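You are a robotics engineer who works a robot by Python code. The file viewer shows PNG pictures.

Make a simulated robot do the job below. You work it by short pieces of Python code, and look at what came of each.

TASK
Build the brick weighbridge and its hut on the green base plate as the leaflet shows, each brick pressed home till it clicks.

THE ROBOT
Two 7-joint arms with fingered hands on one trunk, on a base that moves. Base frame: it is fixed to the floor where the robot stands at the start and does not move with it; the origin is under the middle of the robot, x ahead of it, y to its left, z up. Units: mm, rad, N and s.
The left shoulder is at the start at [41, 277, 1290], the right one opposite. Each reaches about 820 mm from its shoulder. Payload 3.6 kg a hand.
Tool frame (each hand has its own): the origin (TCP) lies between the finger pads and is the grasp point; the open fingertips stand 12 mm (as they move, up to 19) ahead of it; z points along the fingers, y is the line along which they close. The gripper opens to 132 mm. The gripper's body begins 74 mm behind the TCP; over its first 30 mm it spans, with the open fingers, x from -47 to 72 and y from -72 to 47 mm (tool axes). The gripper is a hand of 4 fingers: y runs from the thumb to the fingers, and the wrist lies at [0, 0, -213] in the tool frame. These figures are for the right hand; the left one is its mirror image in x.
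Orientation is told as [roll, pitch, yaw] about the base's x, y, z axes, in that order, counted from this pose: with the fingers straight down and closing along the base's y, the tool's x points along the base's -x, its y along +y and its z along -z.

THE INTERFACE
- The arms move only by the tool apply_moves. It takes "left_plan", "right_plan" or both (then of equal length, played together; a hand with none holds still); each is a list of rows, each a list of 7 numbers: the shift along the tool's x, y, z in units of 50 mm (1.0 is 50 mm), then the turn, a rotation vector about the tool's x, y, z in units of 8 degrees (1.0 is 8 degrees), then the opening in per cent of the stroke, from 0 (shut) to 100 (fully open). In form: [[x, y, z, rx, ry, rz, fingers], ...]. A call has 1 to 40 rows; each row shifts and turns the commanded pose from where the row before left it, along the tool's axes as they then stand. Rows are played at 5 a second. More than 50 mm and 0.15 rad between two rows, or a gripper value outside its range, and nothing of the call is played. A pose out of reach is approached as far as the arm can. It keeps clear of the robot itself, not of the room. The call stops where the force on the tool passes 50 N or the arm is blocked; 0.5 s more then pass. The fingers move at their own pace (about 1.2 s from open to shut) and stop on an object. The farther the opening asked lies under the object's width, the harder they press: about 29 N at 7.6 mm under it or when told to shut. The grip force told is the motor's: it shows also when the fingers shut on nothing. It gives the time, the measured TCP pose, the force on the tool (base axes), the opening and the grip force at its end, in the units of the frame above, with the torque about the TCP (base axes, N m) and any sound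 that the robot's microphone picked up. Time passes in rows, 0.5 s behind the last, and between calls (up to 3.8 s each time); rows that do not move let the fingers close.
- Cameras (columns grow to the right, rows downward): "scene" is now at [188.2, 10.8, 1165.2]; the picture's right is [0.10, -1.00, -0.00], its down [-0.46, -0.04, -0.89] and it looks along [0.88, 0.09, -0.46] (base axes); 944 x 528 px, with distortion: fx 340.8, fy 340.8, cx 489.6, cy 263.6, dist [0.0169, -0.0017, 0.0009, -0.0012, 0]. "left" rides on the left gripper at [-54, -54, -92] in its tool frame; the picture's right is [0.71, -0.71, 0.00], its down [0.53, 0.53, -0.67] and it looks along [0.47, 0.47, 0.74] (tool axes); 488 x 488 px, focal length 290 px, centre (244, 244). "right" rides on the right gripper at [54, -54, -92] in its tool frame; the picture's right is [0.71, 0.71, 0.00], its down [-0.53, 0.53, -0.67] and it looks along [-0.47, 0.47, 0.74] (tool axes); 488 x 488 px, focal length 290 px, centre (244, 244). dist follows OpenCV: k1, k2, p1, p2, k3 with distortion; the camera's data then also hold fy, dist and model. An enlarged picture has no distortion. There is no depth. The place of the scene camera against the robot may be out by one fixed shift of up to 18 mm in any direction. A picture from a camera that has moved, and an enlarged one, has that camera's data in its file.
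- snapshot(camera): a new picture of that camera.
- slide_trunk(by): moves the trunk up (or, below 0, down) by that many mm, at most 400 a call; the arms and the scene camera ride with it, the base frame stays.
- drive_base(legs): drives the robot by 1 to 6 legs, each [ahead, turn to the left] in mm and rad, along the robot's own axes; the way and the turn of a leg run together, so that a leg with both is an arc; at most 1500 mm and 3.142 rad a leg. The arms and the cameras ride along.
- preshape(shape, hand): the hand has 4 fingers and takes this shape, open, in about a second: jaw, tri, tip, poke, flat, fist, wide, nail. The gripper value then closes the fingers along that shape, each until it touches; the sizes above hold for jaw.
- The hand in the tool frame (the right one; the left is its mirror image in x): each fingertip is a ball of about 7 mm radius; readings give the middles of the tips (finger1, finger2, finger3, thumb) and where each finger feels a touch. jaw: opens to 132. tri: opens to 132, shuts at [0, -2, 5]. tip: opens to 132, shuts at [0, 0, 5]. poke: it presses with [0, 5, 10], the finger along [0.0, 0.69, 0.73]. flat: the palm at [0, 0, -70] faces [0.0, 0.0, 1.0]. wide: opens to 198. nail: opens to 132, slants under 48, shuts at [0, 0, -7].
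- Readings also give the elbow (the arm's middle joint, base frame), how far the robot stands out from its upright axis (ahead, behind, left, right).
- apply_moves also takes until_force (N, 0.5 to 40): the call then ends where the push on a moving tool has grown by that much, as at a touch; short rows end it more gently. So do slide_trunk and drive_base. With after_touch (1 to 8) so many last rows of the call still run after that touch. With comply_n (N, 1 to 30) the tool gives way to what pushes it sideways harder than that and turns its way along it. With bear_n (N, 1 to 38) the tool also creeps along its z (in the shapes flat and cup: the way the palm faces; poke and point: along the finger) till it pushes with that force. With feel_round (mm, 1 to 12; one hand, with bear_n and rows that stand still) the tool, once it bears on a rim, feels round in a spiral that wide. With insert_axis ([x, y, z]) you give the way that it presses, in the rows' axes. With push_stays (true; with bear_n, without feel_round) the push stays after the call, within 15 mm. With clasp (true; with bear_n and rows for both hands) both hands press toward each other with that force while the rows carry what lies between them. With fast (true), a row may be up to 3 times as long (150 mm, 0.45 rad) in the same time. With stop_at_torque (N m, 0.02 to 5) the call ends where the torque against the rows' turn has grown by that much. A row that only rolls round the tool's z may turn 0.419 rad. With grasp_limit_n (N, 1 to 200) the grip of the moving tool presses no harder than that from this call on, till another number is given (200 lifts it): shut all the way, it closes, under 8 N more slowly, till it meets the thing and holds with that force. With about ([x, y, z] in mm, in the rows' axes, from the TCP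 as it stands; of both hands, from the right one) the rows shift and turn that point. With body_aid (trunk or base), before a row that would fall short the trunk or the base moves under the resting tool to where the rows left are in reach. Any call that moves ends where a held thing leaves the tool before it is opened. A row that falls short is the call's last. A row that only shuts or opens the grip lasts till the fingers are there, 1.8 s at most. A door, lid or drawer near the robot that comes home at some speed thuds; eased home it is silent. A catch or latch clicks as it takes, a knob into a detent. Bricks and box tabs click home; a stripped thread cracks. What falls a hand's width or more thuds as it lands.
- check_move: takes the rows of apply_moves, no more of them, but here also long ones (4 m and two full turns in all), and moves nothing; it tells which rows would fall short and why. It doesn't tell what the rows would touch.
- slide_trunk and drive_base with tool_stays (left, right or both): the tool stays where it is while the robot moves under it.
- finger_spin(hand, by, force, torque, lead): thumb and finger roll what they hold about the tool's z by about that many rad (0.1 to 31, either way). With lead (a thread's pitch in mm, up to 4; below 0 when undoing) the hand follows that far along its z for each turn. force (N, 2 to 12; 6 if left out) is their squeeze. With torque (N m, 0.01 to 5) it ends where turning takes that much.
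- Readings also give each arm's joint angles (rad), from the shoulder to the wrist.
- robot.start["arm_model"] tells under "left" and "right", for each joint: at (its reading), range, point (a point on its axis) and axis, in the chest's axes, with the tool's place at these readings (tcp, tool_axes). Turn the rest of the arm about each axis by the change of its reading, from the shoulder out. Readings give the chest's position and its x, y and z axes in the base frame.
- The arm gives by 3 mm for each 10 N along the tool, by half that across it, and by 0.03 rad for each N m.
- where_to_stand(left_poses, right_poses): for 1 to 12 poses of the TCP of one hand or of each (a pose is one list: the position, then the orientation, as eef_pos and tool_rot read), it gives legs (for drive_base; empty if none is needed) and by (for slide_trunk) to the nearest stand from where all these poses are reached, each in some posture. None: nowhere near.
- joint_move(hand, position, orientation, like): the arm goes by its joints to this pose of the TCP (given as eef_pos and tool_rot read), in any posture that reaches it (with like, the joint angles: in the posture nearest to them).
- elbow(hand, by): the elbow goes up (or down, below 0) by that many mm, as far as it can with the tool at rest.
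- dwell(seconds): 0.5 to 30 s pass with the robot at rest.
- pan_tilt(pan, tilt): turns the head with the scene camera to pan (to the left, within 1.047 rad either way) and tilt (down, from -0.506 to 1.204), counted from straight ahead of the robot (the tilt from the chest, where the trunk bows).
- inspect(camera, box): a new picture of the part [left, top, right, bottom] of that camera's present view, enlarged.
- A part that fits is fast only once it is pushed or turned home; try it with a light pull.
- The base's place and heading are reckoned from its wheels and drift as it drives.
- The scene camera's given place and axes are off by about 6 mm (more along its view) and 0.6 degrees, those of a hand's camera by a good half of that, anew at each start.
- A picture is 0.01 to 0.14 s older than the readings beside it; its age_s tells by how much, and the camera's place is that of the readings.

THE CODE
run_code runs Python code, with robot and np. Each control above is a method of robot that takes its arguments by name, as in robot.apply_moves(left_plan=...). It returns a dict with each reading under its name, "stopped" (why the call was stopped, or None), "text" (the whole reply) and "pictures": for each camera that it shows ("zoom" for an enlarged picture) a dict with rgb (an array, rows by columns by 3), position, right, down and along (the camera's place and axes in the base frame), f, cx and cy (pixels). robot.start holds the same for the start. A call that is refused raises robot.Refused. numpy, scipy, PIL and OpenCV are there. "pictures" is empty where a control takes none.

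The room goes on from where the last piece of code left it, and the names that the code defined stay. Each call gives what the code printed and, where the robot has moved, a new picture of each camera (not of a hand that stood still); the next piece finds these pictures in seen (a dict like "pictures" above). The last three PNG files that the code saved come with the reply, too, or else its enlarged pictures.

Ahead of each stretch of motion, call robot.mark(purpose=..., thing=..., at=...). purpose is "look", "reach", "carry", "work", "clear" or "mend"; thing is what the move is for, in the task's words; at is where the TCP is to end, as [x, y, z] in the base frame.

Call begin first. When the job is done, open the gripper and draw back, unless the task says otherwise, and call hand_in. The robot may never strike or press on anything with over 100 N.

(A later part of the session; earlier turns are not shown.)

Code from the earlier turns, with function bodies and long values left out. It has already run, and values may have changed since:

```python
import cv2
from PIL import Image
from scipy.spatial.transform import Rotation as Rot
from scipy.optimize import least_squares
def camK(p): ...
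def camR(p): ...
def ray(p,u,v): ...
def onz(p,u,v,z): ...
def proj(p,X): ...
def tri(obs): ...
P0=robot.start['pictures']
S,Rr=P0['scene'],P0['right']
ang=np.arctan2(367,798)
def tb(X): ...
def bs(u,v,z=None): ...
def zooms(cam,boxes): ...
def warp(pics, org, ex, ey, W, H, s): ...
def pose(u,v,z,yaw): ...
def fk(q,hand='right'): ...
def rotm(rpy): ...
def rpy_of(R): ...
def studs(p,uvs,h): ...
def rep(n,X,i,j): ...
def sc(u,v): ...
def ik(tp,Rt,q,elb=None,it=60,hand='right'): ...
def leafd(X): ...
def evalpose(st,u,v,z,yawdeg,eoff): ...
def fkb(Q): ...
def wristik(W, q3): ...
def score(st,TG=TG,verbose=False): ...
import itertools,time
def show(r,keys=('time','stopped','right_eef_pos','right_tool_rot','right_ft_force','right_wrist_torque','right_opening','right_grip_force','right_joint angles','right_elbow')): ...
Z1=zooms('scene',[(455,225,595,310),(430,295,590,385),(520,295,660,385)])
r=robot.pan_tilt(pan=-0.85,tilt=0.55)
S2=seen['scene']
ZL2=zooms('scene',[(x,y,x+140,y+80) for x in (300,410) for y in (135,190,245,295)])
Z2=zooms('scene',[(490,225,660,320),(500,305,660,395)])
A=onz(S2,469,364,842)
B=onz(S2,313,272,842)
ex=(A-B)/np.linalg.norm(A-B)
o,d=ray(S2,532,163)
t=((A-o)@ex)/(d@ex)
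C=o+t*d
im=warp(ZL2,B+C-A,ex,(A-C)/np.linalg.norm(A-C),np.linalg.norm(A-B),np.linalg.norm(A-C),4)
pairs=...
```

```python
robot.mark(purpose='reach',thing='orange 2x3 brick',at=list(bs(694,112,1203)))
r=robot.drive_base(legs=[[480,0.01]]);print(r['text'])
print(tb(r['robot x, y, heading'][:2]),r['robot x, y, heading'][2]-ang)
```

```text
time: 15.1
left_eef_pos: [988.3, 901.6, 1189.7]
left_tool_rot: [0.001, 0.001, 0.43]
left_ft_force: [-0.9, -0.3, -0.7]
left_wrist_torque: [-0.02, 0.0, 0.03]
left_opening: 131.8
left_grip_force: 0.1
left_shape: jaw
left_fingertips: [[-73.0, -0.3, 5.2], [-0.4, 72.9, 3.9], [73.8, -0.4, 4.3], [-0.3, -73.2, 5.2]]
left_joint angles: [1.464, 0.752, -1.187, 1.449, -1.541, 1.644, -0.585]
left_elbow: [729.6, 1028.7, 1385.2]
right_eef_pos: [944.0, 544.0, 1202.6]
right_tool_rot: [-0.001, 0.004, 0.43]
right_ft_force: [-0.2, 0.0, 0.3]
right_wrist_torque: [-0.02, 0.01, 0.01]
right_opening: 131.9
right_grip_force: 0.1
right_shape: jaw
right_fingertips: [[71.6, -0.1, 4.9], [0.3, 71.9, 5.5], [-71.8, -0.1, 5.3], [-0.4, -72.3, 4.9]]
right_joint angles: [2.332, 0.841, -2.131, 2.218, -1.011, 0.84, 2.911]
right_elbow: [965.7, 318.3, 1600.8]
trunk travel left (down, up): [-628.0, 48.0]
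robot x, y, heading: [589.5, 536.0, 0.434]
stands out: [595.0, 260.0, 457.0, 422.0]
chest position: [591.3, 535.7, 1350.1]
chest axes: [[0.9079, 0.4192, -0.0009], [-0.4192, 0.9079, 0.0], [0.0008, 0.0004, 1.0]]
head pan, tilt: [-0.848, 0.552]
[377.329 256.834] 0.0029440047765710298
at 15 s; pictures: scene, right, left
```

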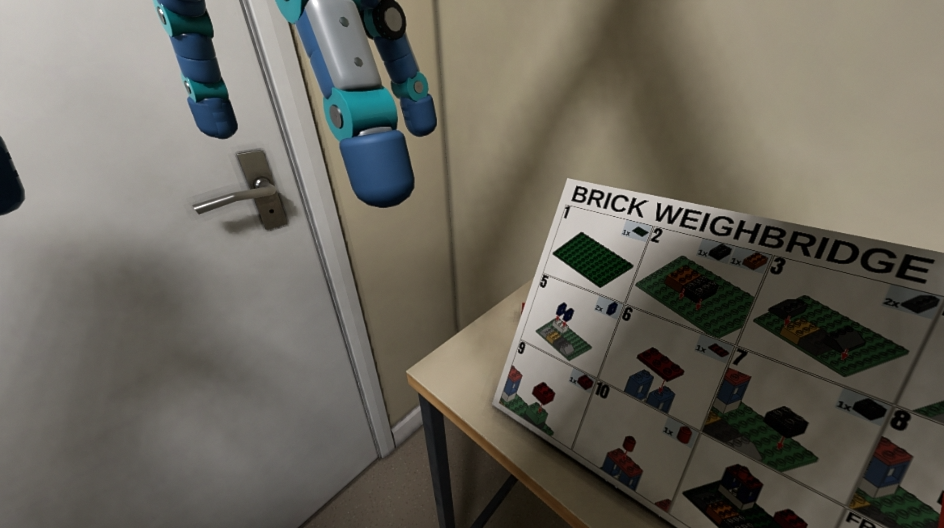

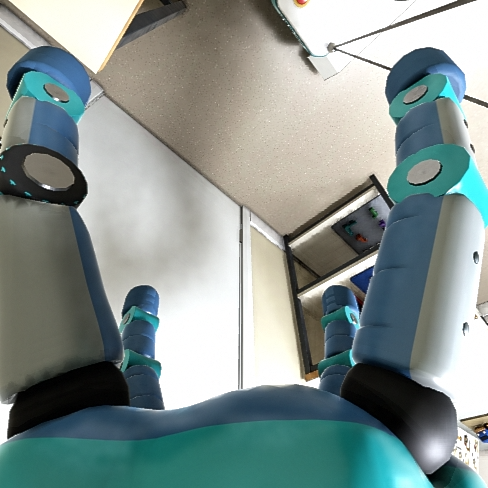

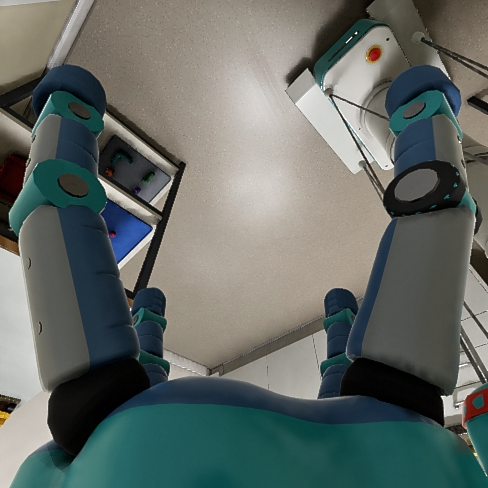

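```python
S3=seen['scene']
for n,uv in [('table far corner',(406,372)),('leaf far bottom',(492,405)),('red',(523,308))]: print(n,tb(onz(S3,*uv,838)),tb(onz(S3,*uv,855)))
o,d=ray(S3,568,178);print([np.round(tb(o+t*d)) for t in (460,480,500,520)])
z=robot.inspect(camera='scene',box=[540,190,800,345])['pictures']['zoom']
Image.fromarray((255*(z['rgb']/255.)**.6).astype(np.uint8)).save('a.png')
last=r
def cur(r=None):
    r=r or last
    return np.array(r['right_eef_pos'],float),rotm(r['right_tool_rot'])
def Rt(yawdeg,tx=0,ty=0):
    # table-frame yaw, then tilts about the tool's x and y (degrees)
    return rotm([0,0,ang+np.radians(yawdeg)])@Rot.from_rotvec(np.radians([tx,ty,0])).as_matrix()
def yaw_of(R): return np.degrees(np.arctan2(-R[1,0],-R[0,0])-ang)
def rows_from(p,R,poses,ops):
    rows=[]
    for (p2,R2),o in zip(poses,ops):
        rows.append(list(R.T@(p2-p)/50)+list(np.degrees(Rot.from_matrix(R.T@R2).as_rotvec())/8)+[float(o)]);p,R=p2,R2
    return [[float(x) for x in w] for w in rows]
from scipy.interpolate import PchipInterpolator
def path(way,op,y0=None,p0=None,R0_=None,vmax=42,wmax=8.3,op0=None,endR=None,ease=True):
    # way: table-frame [u,v,z,yaw(deg, unwrapped)]; a smooth curve through them from the present pose
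    p,R=cur() if p0 is None else (p0,R0_)
    y=yaw_of(R)
    if y0 is not None: y+=360*round((y0-y)/360)
    else: y=(y+90)%360-90
    W=np.array([list(tb(p))+[y]]+[list(w) for w in way],float)
    s=np.r_[0,np.cumsum(np.maximum(np.linalg.norm(np.diff(W[:,:3],axis=0),axis=1)/vmax,np.abs(np.diff(W[:,3]))/wmax).clip(1e-3))]
    ss=np.linspace(0,s[-1],600);C=PchipInterpolator(s,W)(ss)
    ds=np.maximum(np.linalg.norm(np.diff(C[:,:3],axis=0),axis=1)/vmax,np.abs(np.diff(C[:,3]))/wmax);L=np.r_[0,np.cumsum(ds+1e-9)]
    n=max(1,int(np.ceil(L[-1]+(1 if ease else 0))));w=np.ones(n)
    if ease and n>2: w[0]=w[-1]=.5
    f=np.cumsum(w)/w.sum();Ci=np.array([np.interp(f*L[-1],L,C[:,i]) for i in range(4)]).T
    t0=Rot.from_matrix(Rt(y).T@R).as_rotvec()
    t1=np.zeros(3) if endR is None else Rot.from_matrix(Rt(W[-1,3]).T@endR).as_rotvec()
    poses=[(bs(*c[:3]),Rt(c[3])@Rot.from_rotvec(t0*(1-ff)+t1*ff).as_matrix()) for c,ff in zip(Ci,f)]
    return rows_from(p,R,poses,[op]*n),Ci
rows,C=path([[695,-110,1200,70],[665,-300,1195,150],[640,-360,1120,185]],60)
print(len(rows));print(np.round(C))
print(robot.check_move(right_plan=rows))
```

```text
table far corner [846.216  -4.464 838.   ] [832.577   3.084 855.   ]
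leaf far bottom [715.126 -46.373 838.   ] [707.073 -37.039 855.   ]
red [ 805.87  -237.148  838.   ] [ 793.95  -219.683  855.   ]
[array([ 735., -215., 1102.]), array([ 744., -231., 1096.]), array([ 753., -248., 1090.]), array([ 762., -265., 1084.])]
24
[[ 703.  101. 1202.    4.]
 [ 702.   73. 1202.   12.]
 [ 702.   45. 1202.   20.]
 [ 701.   18. 1202.   28.]
 [ 700.   -9. 1201.   36.]
 [ 699.  -34. 1201.   44.]
 [ 698.  -59. 1201.   52.]
 [ 697.  -83. 1200.   60.]
 [ 695. -105. 1200.   68.]
 [ 694. -127. 1200.   76.]
 [ 692. -149. 1199.   84.]
 [ 690. -170. 1199.   92.]
 [ 687. -190. 1199.  101.]
 [ 684. -210. 1198.  109.]
 [ 681. -229. 1198.  117.]
 [ 677. -247. 1198.  125.]
 [ 674. -265. 1197.  133.]
 [ 670. -281. 1196.  141.]
 [ 666. -298. 1195.  149.]
 [ 661. -313. 1190.  157.]
 [ 656. -327. 1175.  165.]
 [ 650. -341. 1155.  173.]
 [ 643. -354. 1131.  181.]
 [ 640. -360. 1120.  185.]]
{'stopped': None, 'text': 'every row is in reach\nright fingertips at the last pose, as now bent (base frame): [[1147.0, 121.0, 1117.0], [1120.0, 23.0, 1116.0], [1022.0, 50.0, 1116.0], [1048.0, 149.0, 1117.0]]', 'every row is in reach': '', 'right fingertips at the last pose, as now bent (base frame)': [[1147.0, 121.0, 1117.0], [1120.0, 23.0, 1116.0], [1022.0, 50.0, 1116.0], [1048.0, 149.0, 1117.0]], 'pictures': {}}
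at 15 s; pictures: scene, a.png
```

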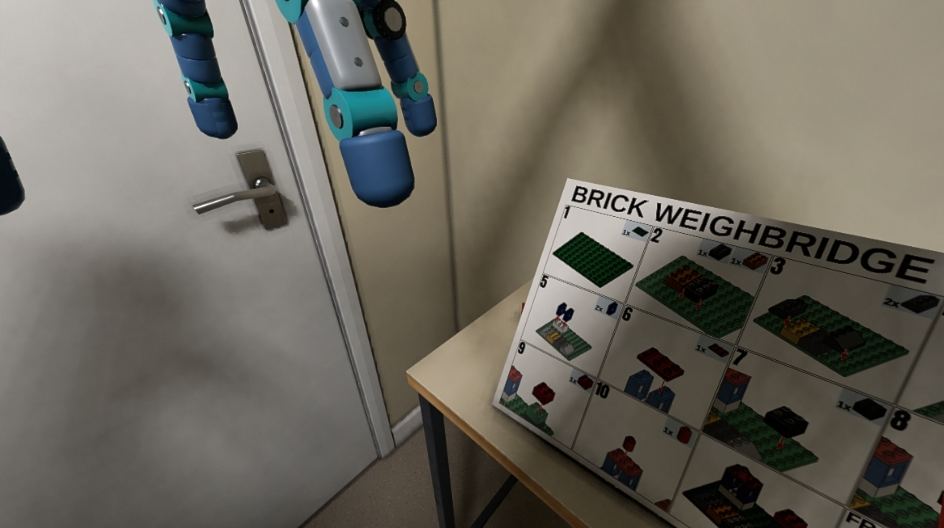

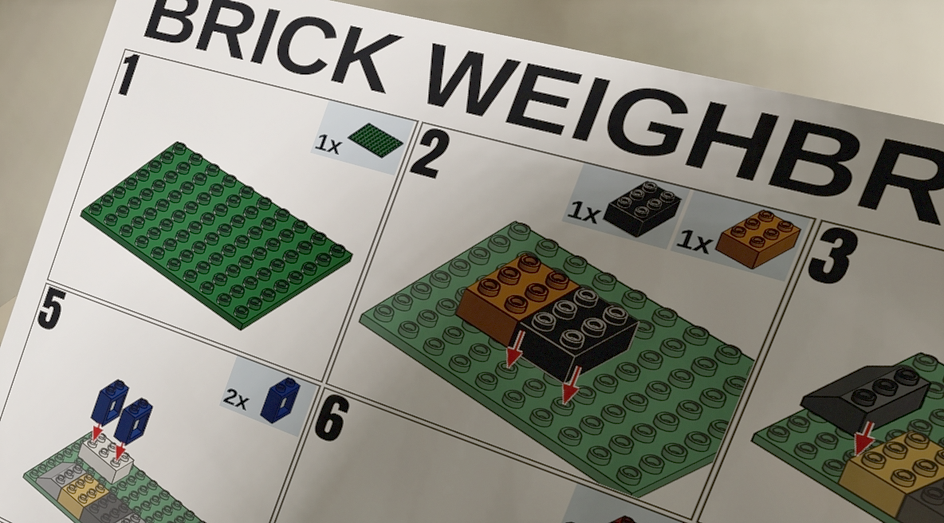

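```python
def go(rows,**kw):
    global last
    last=robot.apply_moves(right_plan=rows,**kw);r=last
    p,R=cur();tl=np.degrees(Rot.from_matrix(Rt(yaw_of(R)).T@R).as_rotvec())
    print('t',r['time'],'stop',r['stopped'],'| tcp',np.round(tb(p),1),'yaw',round((yaw_of(R)+90)%360-90,1),'tilt',np.round(tl[:2],1),'| F',r['right_ft_force'],'T',r['right_wrist_torque'],'| open',r['right_opening'],'grip',r['right_grip_force'])
    print('   q',r['right_joint angles'],'elbow',np.round(tb(r['right_elbow'])),'chest z',r['chest position'][2])
    known=('time','left_','right_eef','right_tool_rot','right_ft_force:','right_wrist_torque','right_opening','right_grip_force','right_shape','right_joint','right_elbow','trunk travel','robot x','stands out','chest ','head pan')
    for l in r['text'].split('\n'):
        if not l.startswith(known): print('   ',l)
    return r
robot.mark(purpose='reach',thing='orange 2x3 brick',at=list(bs(613,-420,850)))
last=robot.preshape(shape='tip',hand='right');print(last['right_fingertips'])
rows,C=path([[695,-110,1200,70],[665,-300,1195,150],[640,-355,1100,190]],60)
r=go(rows)
```

```text
[[93.2, -0.1, -7.3], [0.3, 71.9, 5.5], [-93.9, 0.1, -7.6], [-0.4, -72.3, 4.9]]
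t 22.1 stop None | tcp [ 641.1 -354.8 1100.6] yaw 190.0 tilt [ 0.2 -0. ] | F [-0.2, -0.2, 1.0] T [-0.03, 0.01, 0.02] | open 79.0 grip 0.0
   q [1.71, 2.068, -2.208, 1.861, -1.414, 1.082, -1.756] elbow [ 384. -321. 1444.] chest z 1352.6
    right_fingertips: [[92.2, -0.3, -6.3], [0.5, 46.7, 4.5], [-89.6, 0.1, -3.7], [0.9, -46.2, 4.3]]
    right joints allow a turn about the tool's z of: [4.712, -1.222]
at 22 s; pictures: scene, right
```

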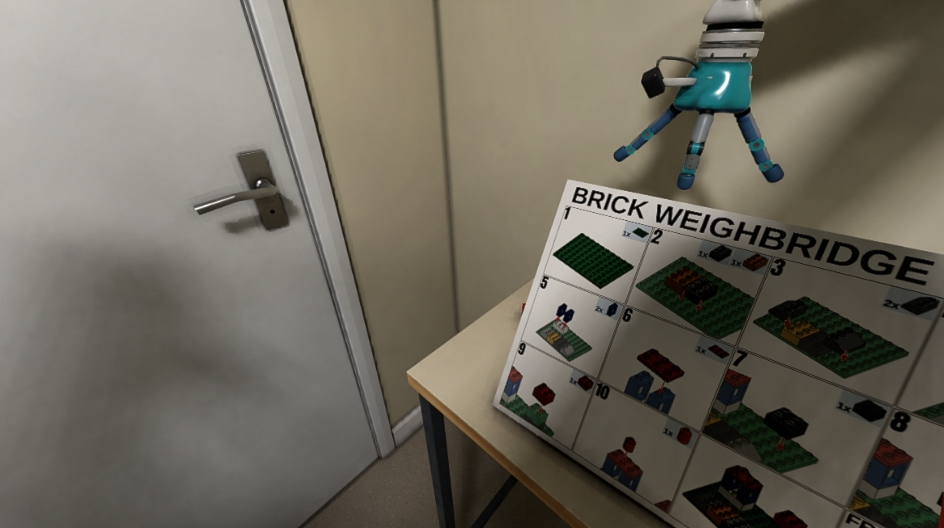

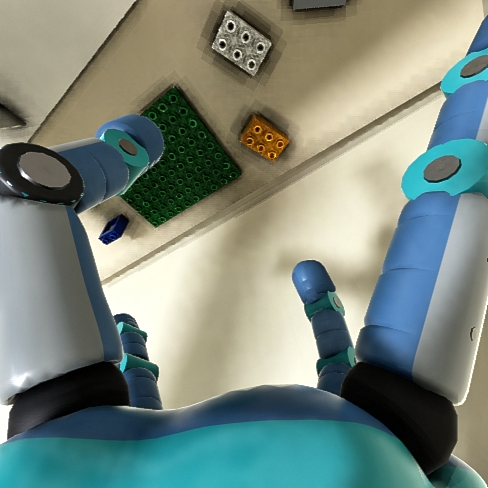

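```python
H1=seen['right']
ZH1=zooms('right',[(115,80,255,220),(220,95,305,180),(200,0,285,85)])
print({k:v for k,v in ZH1[0].items() if k!='rgb'},{k:v for k,v in H1.items() if k!='rgb'})
print('orange',tb(onz(H1,265,137,858)),'white',tb(onz(H1,241,42,858)),'plate corners',[np.round(tb(onz(H1,*uv,843))) for uv in [(175,84),(242,173),(156,226)]])
print('table back edge',[np.round(tb(onz(H1,*uv,837))) for uv in [(105,283),(300,166),(440,84)]])
print('stand',[np.round(tb(onz(H1,*uv,840))) for uv in [(138,0),(30,138),(25,120),(0,102)]])
```

```text
{'position': array([1097.9,  164.6, 1192.1]), 'right': array([ 0.984, -0.178, -0.002]), 'down': array([-0.131, -0.733,  0.668]), 'along': array([-0.121, -0.657, -0.744]), 'f': 1009.9, 'cx': 449.7, 'cy': 571.7, 'age_s': 0.047} {'position': array([1097.9,  164.6, 1192.1]), 'right': array([ 0.984, -0.178, -0.002]), 'down': array([-0.131, -0.733,  0.668]), 'along': array([-0.121, -0.657, -0.744]), 'f': 289.7, 'cx': 244.0, 'cy': 244.0, 'age_s': 0.047}
orange [ 627.498 -415.075  858.   ] white [ 657.484 -324.578  858.   ] plate corners [array([ 576., -316.,  843.]), array([ 574., -444.,  843.]), array([ 414., -442.,  843.])]
table back edge [array([ 230., -485.,  837.]), array([ 641., -482.,  837.]), array([ 813., -483.,  837.])]
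stand [array([ 596., -245.,  840.]), array([ 387., -257.,  840.]), array([ 403., -242.,  840.]), array([ 399., -215.,  840.])]
at 22 s; pictures: 043_zoom.png, 044_zoom.png, 045_zoom.png
```

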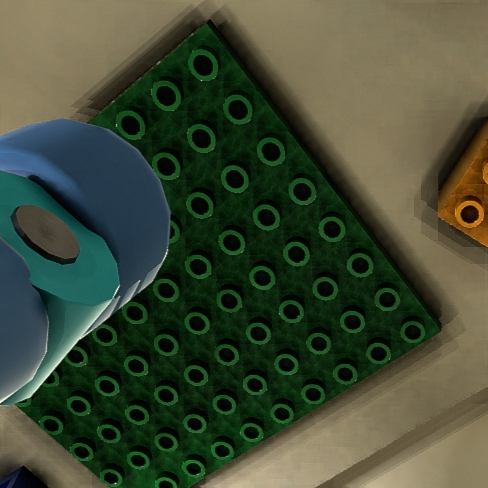

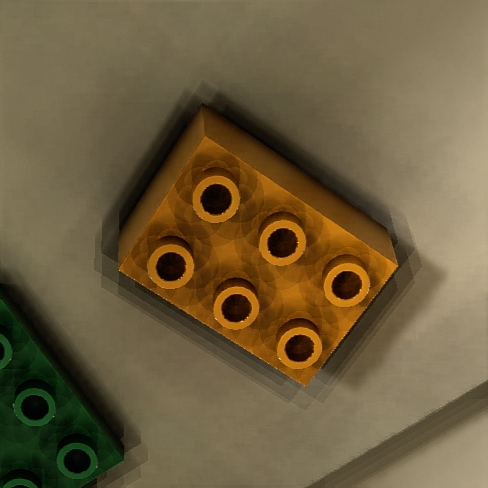

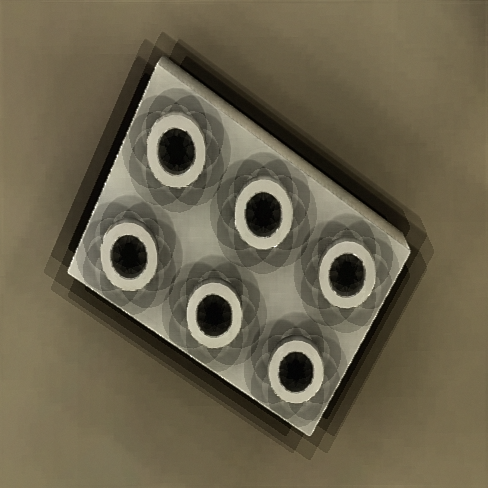

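```python
from scipy import ndimage as ndi
def mosaic(box=(0,0,488,366),s=4,cam='right'):
    w=488/s;x0,y0,x1,y1=box
    nx=int(np.ceil((x1-x0)/w-1e-6));ny=int(np.ceil((y1-y0)/w-1e-6))
    x0=int(np.clip((x0+x1)/2-nx*w/2,0,488-nx*w));y0=int(np.clip((y0+y1)/2-ny*w/2,0,488-ny*w))
    big=np.zeros((ny*488,nx*488,3),np.uint8);first=None
    for j in range(ny):
        for i in range(nx):
            z=robot.inspect(camera=cam,box=[x0+i*w,y0+j*w,x0+(i+1)*w,y0+(j+1)*w])['pictures']['zoom']
            big[j*488:(j+1)*488,i*488:(i+1)*488]=z['rgb']
            if first is None: first=dict(z)
    first['rgb']=big;first['g']=np.log(big.astype(np.float32).sum(2)/3+12);return first
def gray(p):
    if 'g' not in p: p['g']=np.log(p['rgb'].astype(np.float32).sum(2)/3+12)
    return p['g']
RO,RI,SH=4.7,3.1,4.5
_res=.1
def _templ(RO,RI):
    y,x=np.mgrid[-60:61,-60:61]*_res;r=np.hypot(x,y)+1e-6
    w=np.exp(-((r-RI)/.18)**2/2)*1.3-np.exp(-((r-RO)/.18)**2/2)*.7
    return (w*x/r).astype(np.float32),(w*y/r).astype(np.float32)
TX,TY=_templ(RO,RI)
def patch(p,c,ex,ey,half,res=_res,col=False):
    n=int(round(half/res));y,x=np.mgrid[-n:n+1,-n:n+1]*res
    uv=(proj(p,c+x.reshape(-1,1)*ex+y.reshape(-1,1)*ey)-.5).reshape(2*n+1,2*n+1,2).astype(np.float32)
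    return cv2.remap(np.ascontiguousarray(p['rgb']) if col else gray(p),uv[...,0],uv[...,1],cv2.INTER_LINEAR,borderMode=cv2.BORDER_REPLICATE)
def findring(p,c,ex,ey,search):
    uv=proj(p,c)[0];h,w=p['rgb'].shape[:2]
    if not(10<uv[0]<w-10 and 10<uv[1]<h-10): return c,0
    g=cv2.GaussianBlur(patch(p,c,ex,ey,6+search),(0,0),1.2)
    gx=cv2.Sobel(g,cv2.CV_32F,1,0);gy=cv2.Sobel(g,cv2.CV_32F,0,1)
    m=np.hypot(gx,gy);k=1/(m+.5*np.percentile(m,85)+1e-3);gx*=k;gy*=k
    sc_=(cv2.matchTemplate(gx,TX,cv2.TM_CCORR)+cv2.matchTemplate(gy,TY,cv2.TM_CCORR))/np.hypot(TX,TY).sum()
    j,i=np.unravel_index(sc_.argmax(),sc_.shape);n=(sc_.shape[0]-1)/2
    if not(0<i<2*n and 0<j<2*n): return c,0
    di=.5*(sc_[j,i-1]-sc_[j,i+1])/(sc_[j,i-1]-2*sc_[j,i]+sc_[j,i+1]);dj=.5*(sc_[j-1,i]-sc_[j+1,i])/(sc_[j-1,i]-2*sc_[j,i]+sc_[j+1,i])
    return c+(i+di-n)*_res*ex+(j+dj-n)*_res*ey,float(sc_[j,i])
def grid(nx,ny,z): return np.array([[(i-(nx-1)/2)*16,(j-(ny-1)/2)*16,z] for i in range(nx) for j in range(ny)],float)
def Rz(deg): return Rot.from_euler('z',ang+np.radians(deg)).as_matrix()
def fitrings(p,M,c,R,searches=(6,2,1),level=False,thr=.22,wz=0.,wt=0.,verbose=True):
    c=np.array(c,float);R=np.array(R);c0=c.copy();R0i=R.copy();pc=np.array(p['position'])
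    for s in searches:
        F=[findring(p,c+R@m,R[:,0],R[:,1],s) for m in M];sc_=np.array([f[1] for f in F]);ok=sc_>thr
        if ok.sum()==0: print('no rings',np.round(sc_,2));return c,R,ok
        uv=proj(p,np.array([f[0] for f in F])[ok]);kk=np.linalg.norm(c-pc)/p['f']
        def res(x):
            R2=Rot.from_rotvec(x[3:]/30).as_matrix()@R;dr=np.degrees(Rot.from_matrix(R0i.T@R2).as_rotvec())
            return np.r_[(proj(p,c+x[:3]+M[ok]@R2.T)-uv).ravel()*kk,dr[:2]*(1 if level else max(wt,.002)),dr[2]*.0005,(c[2]+x[2]-c0[2])*max(wz,.0005)]
        o=least_squares(res,np.zeros(6),loss='soft_l1' if s>1.5 else 'cauchy',f_scale=.1);c=c+o.x[:3];R=Rot.from_rotvec(o.x[3:]/30).as_matrix()@R
    e=np.linalg.norm(o.fun[:-4].reshape(-1,2),axis=1)
    if verbose: print('rings',ok.sum(),'/',len(M),'med err',round(np.median(e),3),'max',round(e.max(),2),'score',np.round(np.median(sc_[ok]),2),'| at',np.round(tb(c),2),'tilt,yaw',np.round(Rot.from_matrix(Rz(0).T@R).as_euler('xyz',degrees=True),2))
    return c,R,ok
def boxedges(lx,ly,h,z0=0):
    a,b=lx/2,ly/2;V_=[(-a,-b),(a,-b),(a,b),(-a,b)];E=[]
    for i in range(4):
        p_,q_=V_[i],V_[(i+1)%4];E+=[[(*p_,z0),(*q_,z0)],[(*p_,z0+h),(*q_,z0+h)],[(*p_,z0),(*p_,z0+h)]]
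    return np.array(E,float)
def overlay(p,items,name='a.png',crop=None,gamma=.7,maxw=1300):
    im=(255*(p['rgb']/255.)**gamma).astype(np.uint8).copy();th=np.linspace(0,2*np.pi,40);allp=[]
    for c,R,M,E,col in items:
        for m in (M if M is not None else []):
            for r_ in (RO,):
                uv=proj(p,c+(m+r_*np.c_[np.cos(th),np.sin(th),0*th])@R.T)-.5;allp.append(uv)
                cv2.polylines(im,[np.round(uv*16).astype(np.int32)],False,col,1,cv2.LINE_AA,4)
        for e in (E if E is not None else []):
            uv=proj(p,c+e@R.T)-.5;allp.append(uv);cv2.polylines(im,[np.round(uv*16).astype(np.int32)],False,col,1,cv2.LINE_AA,4)
    if crop=='auto':
        a=np.vstack(allp);x0,y0=np.maximum(a.min(0)-50,0).astype(int);x1,y1=(a.max(0)+50).astype(int);im=im[y0:y1,x0:x1]
    elif crop is not None: im=im[crop[1]:crop[3],crop[0]:crop[2]]
    if max(im.shape)>maxw: im=cv2.resize(im,None,fx=maxw/max(im.shape),fy=maxw/max(im.shape),interpolation=cv2.INTER_AREA)
    Image.fromarray(im).save(name)
t0=time.time();m1=mosaic((80,0,324,244));print(time.time()-t0)
PH=6.4;BH=19.2
MP=grid(10,8,SH)      # plate: origin on its top face
pts=np.array([onz(ZH1[0],u,v,847) for u,v in [(203,65),(412,331)]]);print(tb(pts[0]),tb(pts[1]))
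c=pts.mean(0)+Rz(0)@[-72,0,-SH]
cP,RP,ok=fitrings(m1,MP,c,Rz(0),searches=(5,3,1.5,1))
M23=grid(2,3,BH+SH)
co,Ro,_=fitrings(m1,M23,onz(ZH1[1],258,274,cP[2]-PH+BH+SH)-[0,0,BH+SH],Rz(23),level=True)
cw,Rw,_=fitrings(m1,M23,onz(ZH1[2],238,264,cP[2]-PH+BH+SH)-[0,0,BH+SH],Rz(22),level=True)
overlay(m1,[(cP,RP,MP,boxedges(160,128,PH,-PH),(255,0,255)),(co,Ro,M23,boxedges(31.8,47.8,BH),(0,255,255)),(cw,Rw,M23,boxedges(31.8,47.8,BH),(255,0,0))])
```

```text
2.9536848068237305
[ 565.352 -324.905  847.   ] [ 564.304 -437.869  847.   ]
rings 59 / 80 med err 0.022 max 0.18 score 0.67 | at [ 494.53 -379.64  847.45] tilt,yaw [ 0.37 -0.11 -0.68]
rings 6 / 6 med err 0.027 max 0.05 score 0.66 | at [ 624.86 -418.94  840.51] tilt,yaw [ 0.01 -0.   22.37]
rings 6 / 6 med err 0.016 max 0.02 score 0.68 | at [ 656.53 -326.91  841.86] tilt,yaw [ 0.    0.   24.48]
at 22 s; pictures: a.png
```

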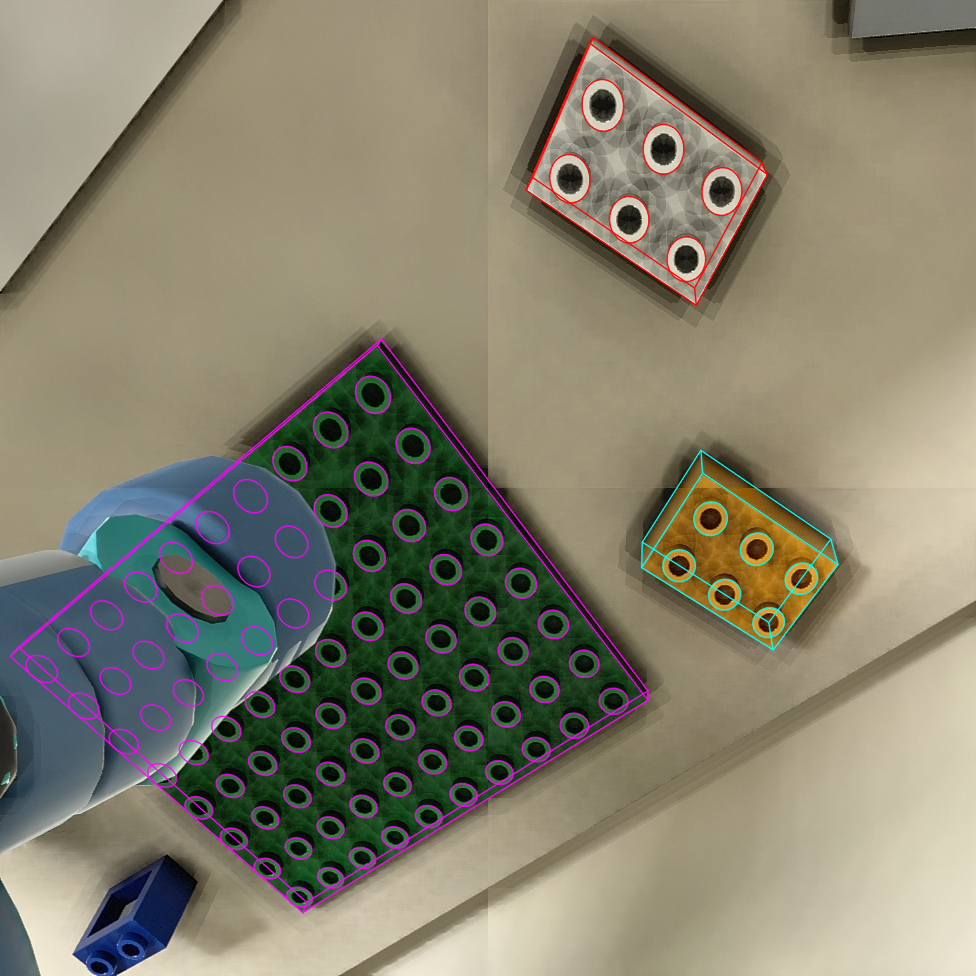

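```python
LOG=[]
def logobs(name,c,R,p):
    # pose of a still thing in the camera's frame, with the tool's pose
    C=camR(p);pt,Rtool=cur()
    LOG.append(dict(name=name,cc=C@(c-np.array(p['position'])),Rc=C@R,p=pt,R=Rtool,pc=np.array(p['position']),C=C,base=tuple(last['robot x, y, heading'])))
logobs('plate',cP,RP,m1);logobs('orange',co,Ro,m1);logobs('white',cw,Rw,m1)
rows,C=path([[630,-405,990,199],[625,-418.5,892,202.4]],54)
print(robot.check_move(right_plan=rows)['text'])
r=go(rows)
m2=mosaic((0,0,488,366))
c2,R2,_=fitrings(m2,M23,co,Ro,level=True)
cP2,RP2,_=fitrings(m2,MP,cP,RP,searches=(6,3,1.5,1))
tips=np.array(r['right_fingertips']);p,R=cur()
its=[(c2,R2,M23,boxedges(31.8,47.8,BH),(0,255,255)),(cP2,RP2,MP,None,(255,0,255))]
th=np.linspace(0,2*np.pi,30)
def ball(p,X,rad=7):
    d=X-np.array(p['position']);d/=np.linalg.norm(d);a=np.cross(d,[0,0,1.]);a/=np.linalg.norm(a);b=np.cross(d,a)
    return (X,np.eye(3),None,[rad*(np.outer(np.cos(th),a)+np.outer(np.sin(th),b))],(255,0,0))
its+=[ball(m2,p+R@t) for t in tips]
overlay(m2,its,maxw=1600)
```

```text
every row is in reach
right fingertips at the last pose, as now bent (base frame): [[1159.0, 93.0, 896.0], [1130.0, -5.0, 885.0], [1035.0, -40.0, 894.0], [1063.0, 57.0, 885.0]]
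t 24.1 stop None | tcp [ 623.4 -418.7  890.6] yaw 202.1 tilt [-0.1 -0.1] | F [0.3, -0.4, 0.8] T [-0.01, 0.03, 0.02] | open 70.8 grip 0.1
   q [0.925, 1.52, -2.133, 1.312, -0.759, 0.457, -2.517] elbow [ 510. -324. 1352.] chest z 1347.5
    right_fingertips: [[91.7, 0.2, -5.1], [-0.3, 41.8, 6.1], [-93.8, 0.3, -7.9], [-0.3, -42.7, 4.7]]
    right joints allow a turn about the tool's z of: [5.934, -0.524]
rings 6 / 6 med err 0.036 max 0.05 score 0.62 | at [ 625.99 -419.3   841.27] tilt,yaw [ 0.02  0.01 22.51]
rings 15 / 80 med err 0.022 max 0.21 score 0.6 | at [ 495.53 -380.31  848.1 ] tilt,yaw [ 0.25 -0.03 -0.52]
at 24 s; pictures: scene, right, a.png
```

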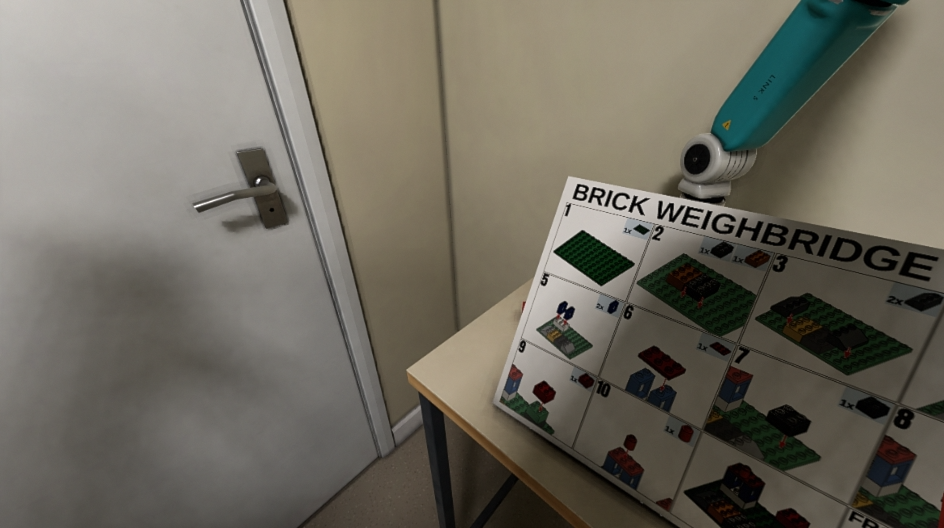

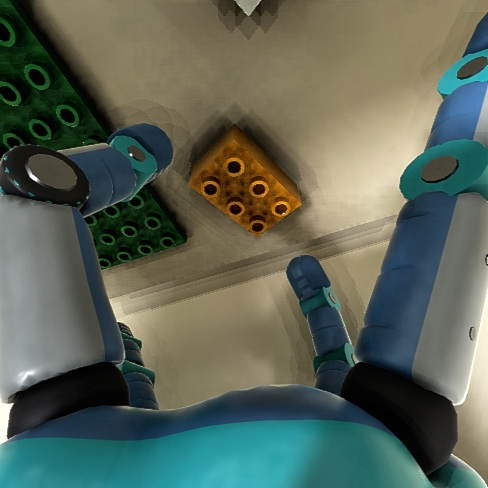

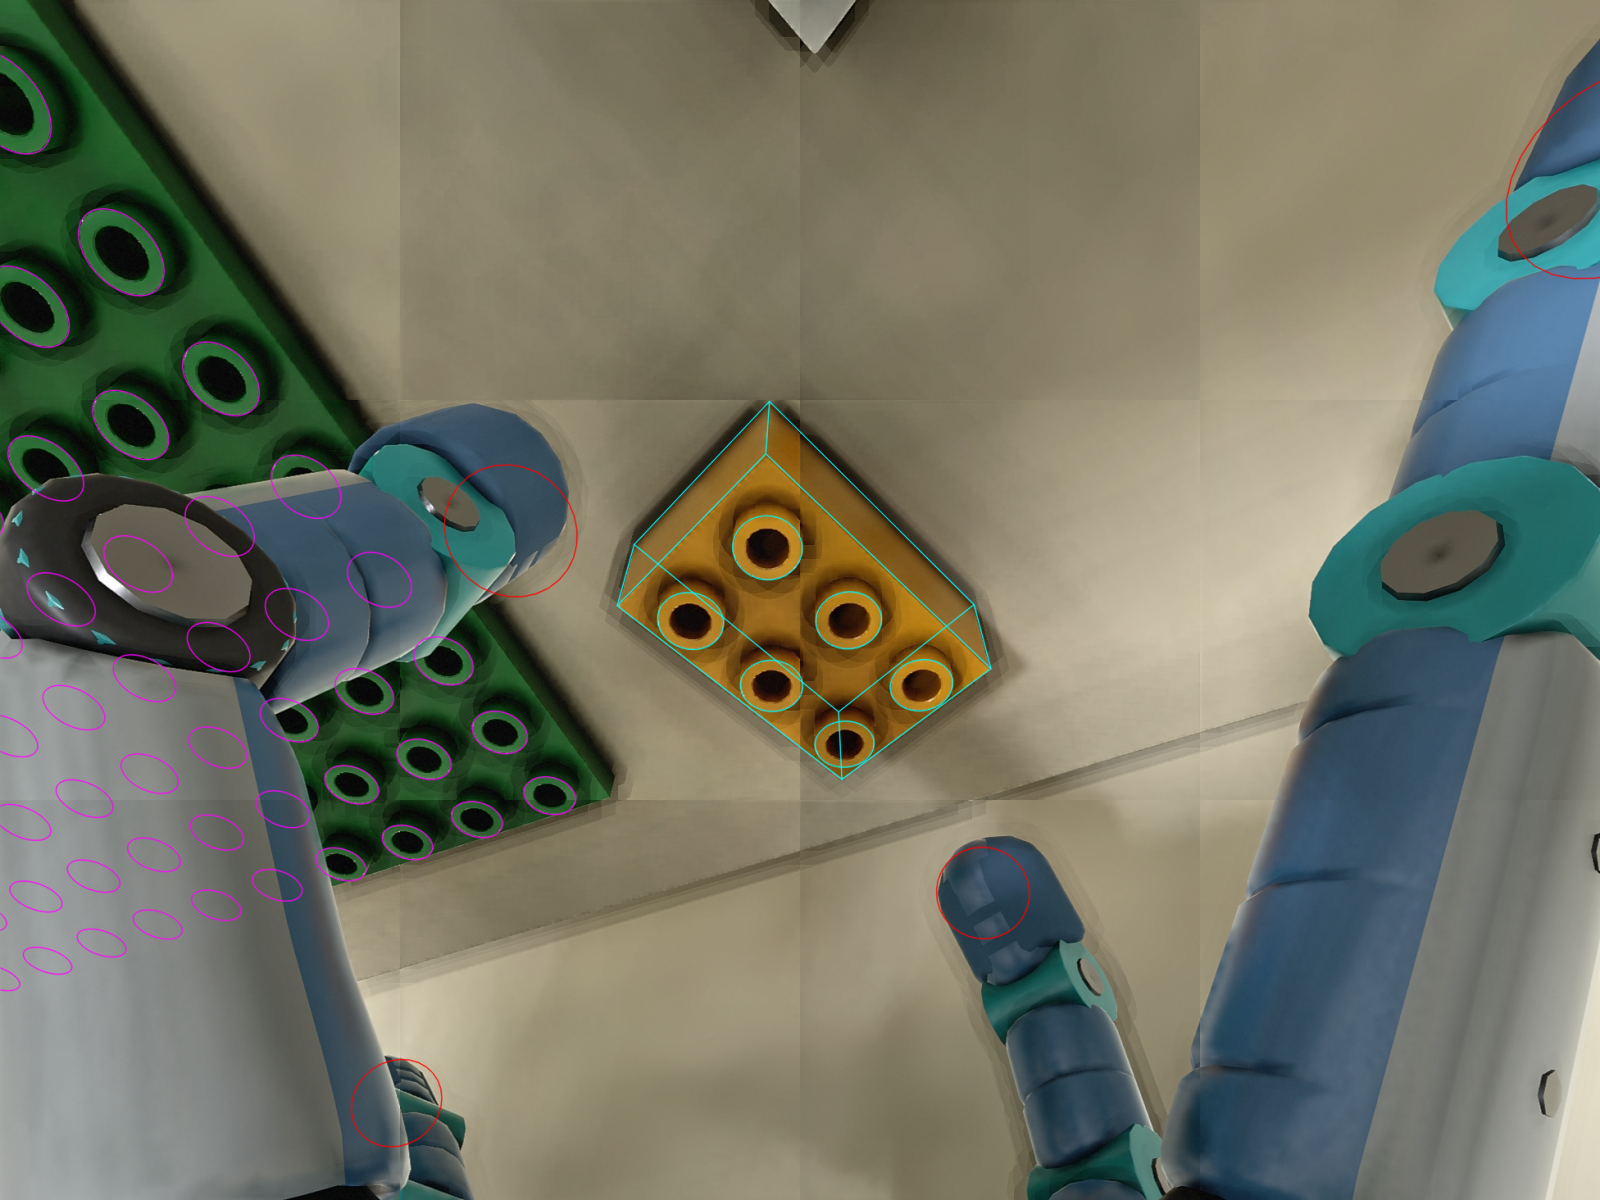

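```python
logobs('orange',c2,R2,m2);logobs('plate',cP2,RP2,m2)
for l in LOG: print(l['name'],l['R'].T@(l['pc']-l['p']),(l['C']@l['R']).ravel())
Image.fromarray(P0['right']['rgb']).resize((1464,1464),Image.LANCZOS).save('a.png')
zz=zooms('right',[(95,105,185,195),(275,245,365,335)])
Image.fromarray(np.hstack([z['rgb'] for z in zz])).resize((1952,976),Image.LANCZOS).save('b.png')
```

```text
plate [ 53.034 -53.683 -91.339] [ 0.707  0.707  0.    -0.525  0.526 -0.669 -0.473  0.473  0.743]
orange [ 53.034 -53.683 -91.339] [ 0.707  0.707  0.    -0.525  0.526 -0.669 -0.473  0.473  0.743]
white [ 53.034 -53.683 -91.339] [ 0.707  0.707  0.    -0.525  0.526 -0.669 -0.473  0.473  0.743]
orange [ 55.841 -54.189 -92.766] [ 0.709  0.706  0.    -0.526  0.528 -0.667 -0.471  0.473  0.745]
plate [ 55.841 -54.189 -92.766] [ 0.709  0.706  0.    -0.526  0.528 -0.667 -0.471  0.473  0.745]
at 24 s; pictures: a.png, b.png
```

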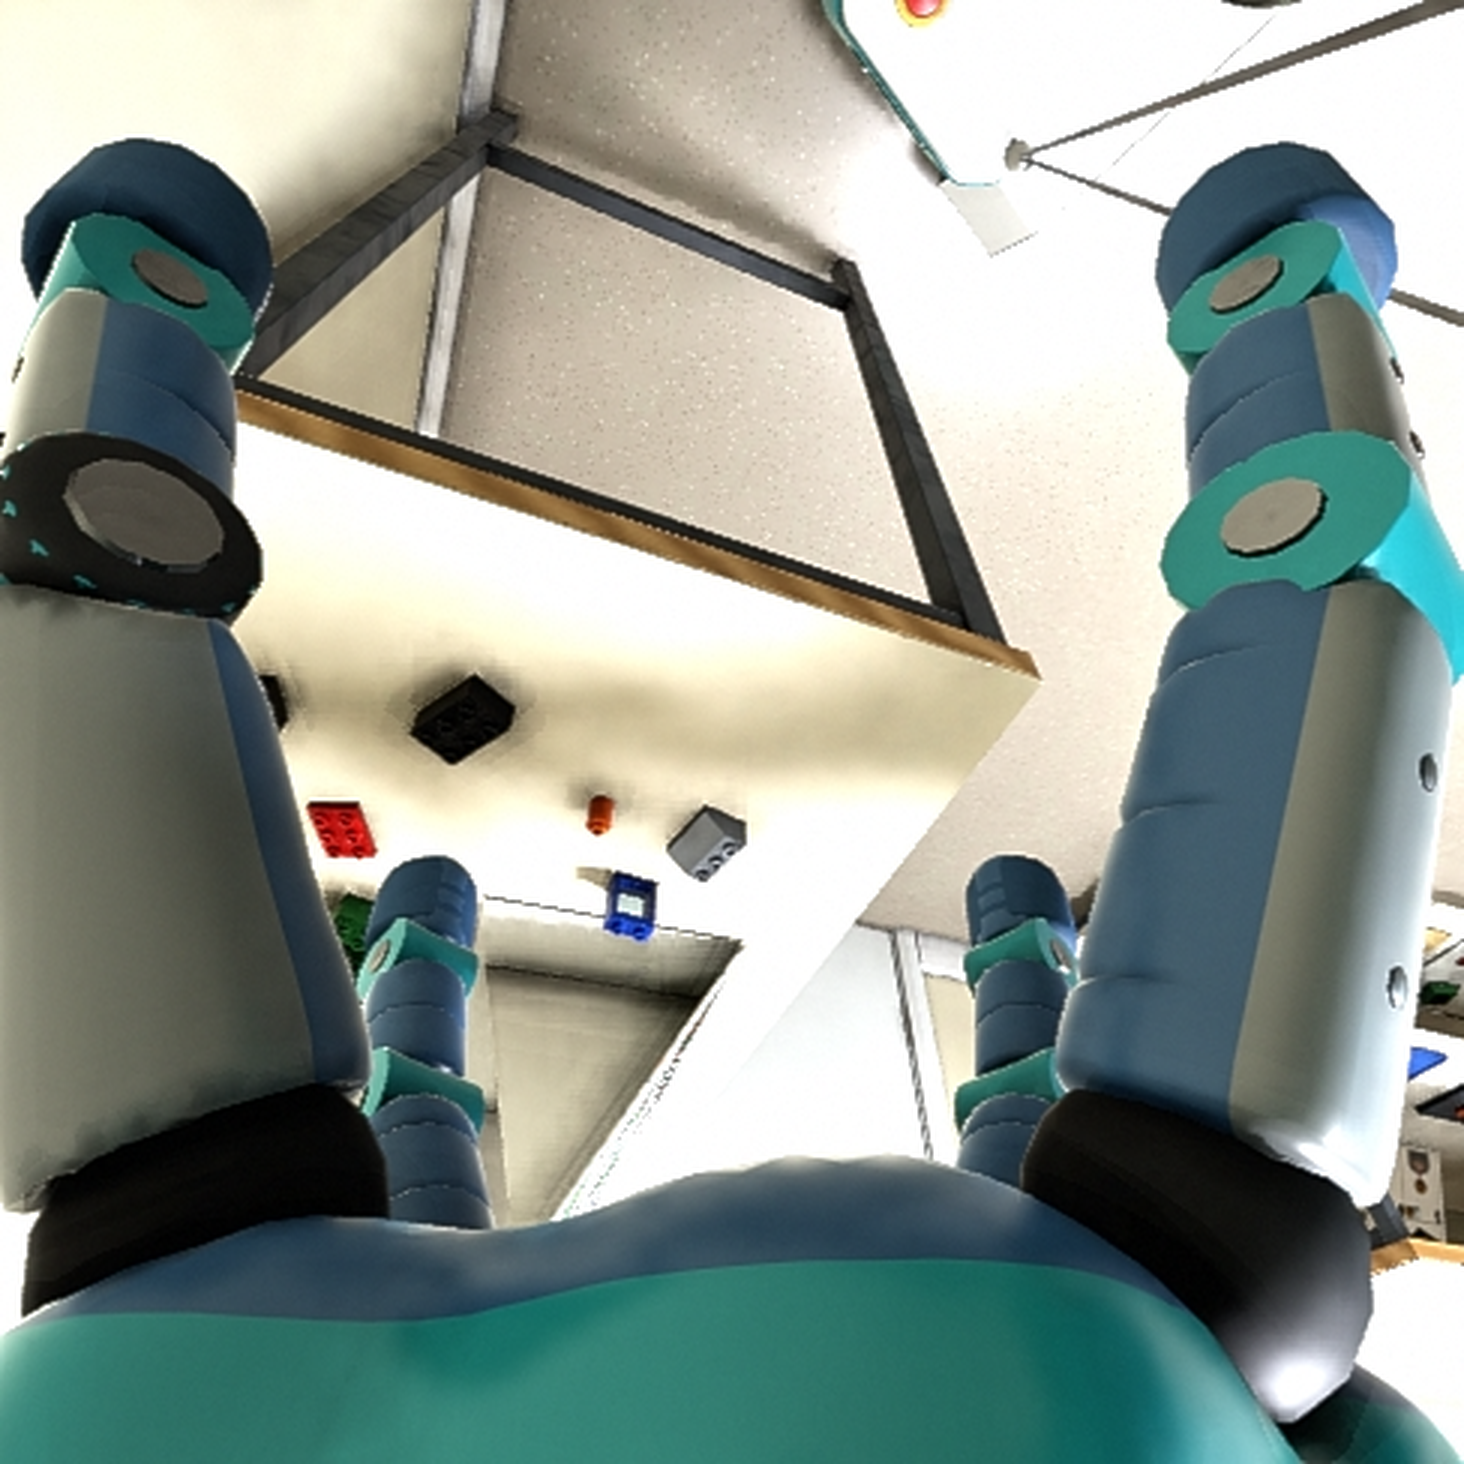

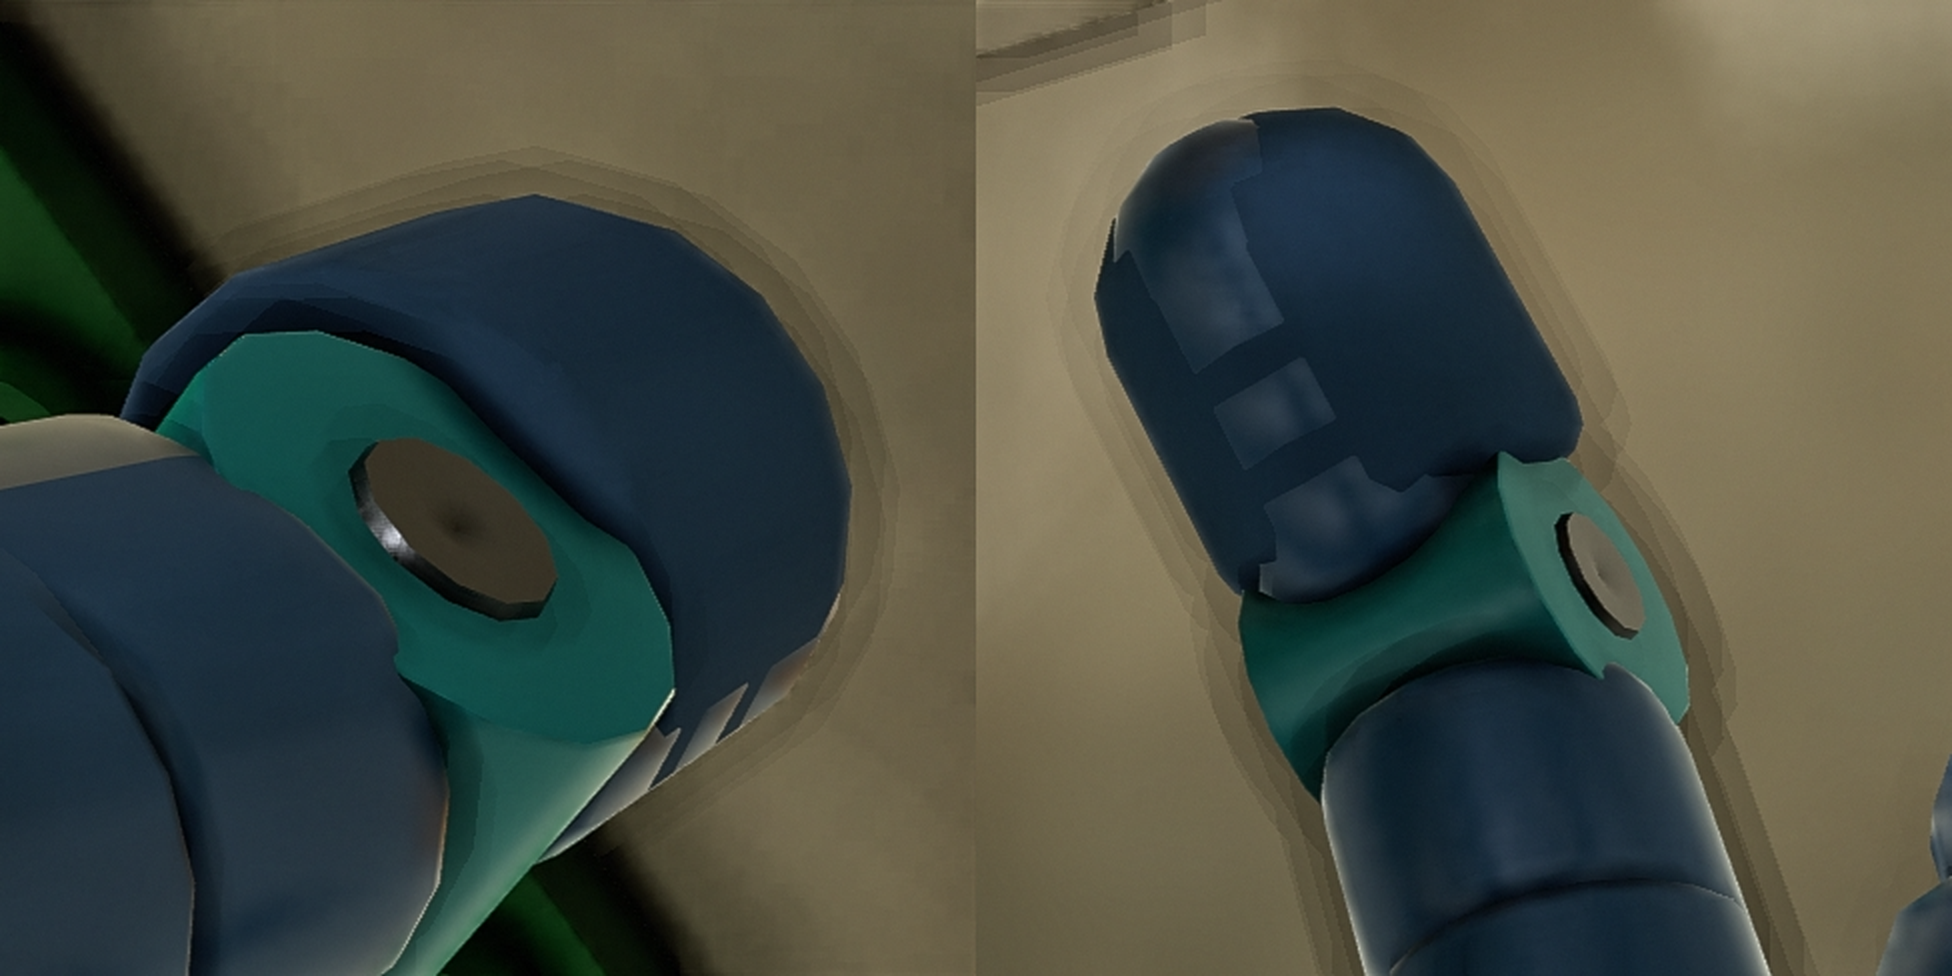

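```python
Cn=np.array([[0.7071,0.7071,0],[-0.5265,0.5265,-0.6676],[-0.4721,0.4721,0.7446]]);U_,_,V_=np.linalg.svd(Cn);Cn=U_@V_
cn=np.array([54.,-54,-92])
def pj(X,c,C): Y=(np.atleast_2d(X)-c)@C.T;return 289.7*Y[:,:2]/Y[:,2:]+244
obsS=np.array([(170,280),(1246,285),(378,955),(1057,953)])/3.
obsM=np.array([(148,513),(1273,515)])/3.
obsC=np.array([(137.4,153.5),(333.1,297.7)])
def rs(x):
    c=cn+[x[0],x[1],0];C=Cn@Rot.from_rotvec(np.radians(x[2:5])).as_matrix();w,r1,z1,r2,z2,r3,z3=x[5:]
    return np.r_[(pj([[w,-r1,z1],[r1,-w,z1],[-r1,-w,z1],[w,r1,z1]],c,C)-obsS).ravel(),(pj([[w,-r2,z2],[w,r2,z2]],c,C)-obsC).ravel(),.3*(pj([[w+1,-r3,z3],[r3,-w-1,z3]],c,C)-obsM).ravel(),x[2:5]/.25*.5]
o=least_squares(rs,[0,0,0,0,0,9,72,-12,42,-12,65,-35]);print(o.x,np.round(o.fun,1))
print(np.sqrt(np.diag(np.linalg.inv(o.jac.T@o.jac)))*.5)
```

```text
[ 131983.18  -128442.968       1.002       0.492       0.101   18648.992  168496.91   186222.102  116293.298  186134.972  144844.522  124451.127] [ 1.6  0.7  0.4 -1.  -0.7  0.4  2.5  0.  -0.9 -0.4 -3.6  0.9 -0.2  0.2 -0.2 -0.2  2.   1.   0.2]
[3.124e+09 3.041e+09 1.482e-01 1.657e-01 9.146e-02 4.413e+08 3.987e+09 4.409e+09 2.752e+09 4.407e+09 3.428e+09 2.947e+09]
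at 24 s; pictures: none, as the robot has not moved
```

```python
def rs2(x): return np.r_[rs(x),(x[6]-72.1)/1.,(x[8]-42.3)/1.]
o=least_squares(rs2,[0,0,0,0,0,9,72,-12,42,-12,65,-35]);print(o.x,np.round(o.fun,1))
print(np.sqrt(np.diag(np.linalg.inv(o.jac.T@o.jac)))*.5)
def rs3(x): return np.r_[rs(x)[:12],x[2:5]/.25*.5,(x[6]-72.1)/1.,(x[8]-42.3)/3.,x[10]-65,x[11]+35]
o=least_squares(rs3,[0,0,0,0,0,9,72,-12,42,-12,65,-35]);print(o.x,np.round(o.fun,1))
# where the rays to the fingertips' ends pass, with that camera
c=cn+[o.x[0],o.x[1],0];C=Cn@Rot.from_rotvec(np.radians(o.x[2:5])).as_matrix()
def tray(u,v,c=c,C=C): return C.T@np.array([(u-244)/289.7,(v-244)/289.7,1])
sil2=[(1098,295),(1115,220),(1160,155),(1245,118),(1335,108),(1410,135),(1455,185)]
sil1=[(535,196),(675,232),(762,295),(822,385),(851,487),(843,590)]
d2=[tray((x-976)/976*90+275,y/976*90+245) for x,y in sil2];d1=[tray(x/976*90+95,y/976*90+105) for x,y in sil1]
def rb(x):
    return [np.linalg.norm(np.cross(np.array([0,s*x[0],x[1]])-c,d/np.linalg.norm(d)))-x[2] for s,D in ((1,d2),(-1,d1)) for d in D]
b=least_squares(rb,[42,5,7]);print(b.x,np.round(b.fun,1))
```

```text
[ -0.092   1.803   0.893   0.503   0.076   7.552  68.794 -15.85   47.127 -15.959  58.912 -42.263] [ 1.3  0.4  0.5 -1.3 -0.6  0.3  2.5  0.2 -0.2  0.3 -4.1  0.8 -0.4  0.2 -0.4 -0.2  1.8  1.   0.2 -3.3  4.8]
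[0.431 0.404 0.146 0.154 0.075 0.152 0.417 0.536 0.297 0.555 0.413 0.474]
[  2.144  -0.47    0.963   0.518   0.08    7.918  71.563 -12.865  49.316 -12.896  65.    -35.   ] [ 1.4  0.6  0.3 -1.1 -0.7  0.3  2.6  0.1 -0.8 -0.3 -3.7  0.8  1.9  1.   0.2 -0.5  2.3  0.   0. ]
[46.043  5.418  9.211] [-0.1 -0.   0.1 -0.3  0.1  0.2 -0.1 -0.1 -0.   0.1  0.   0.  -0. ]
at 24 s; pictures: none, as the robot has not moved
```

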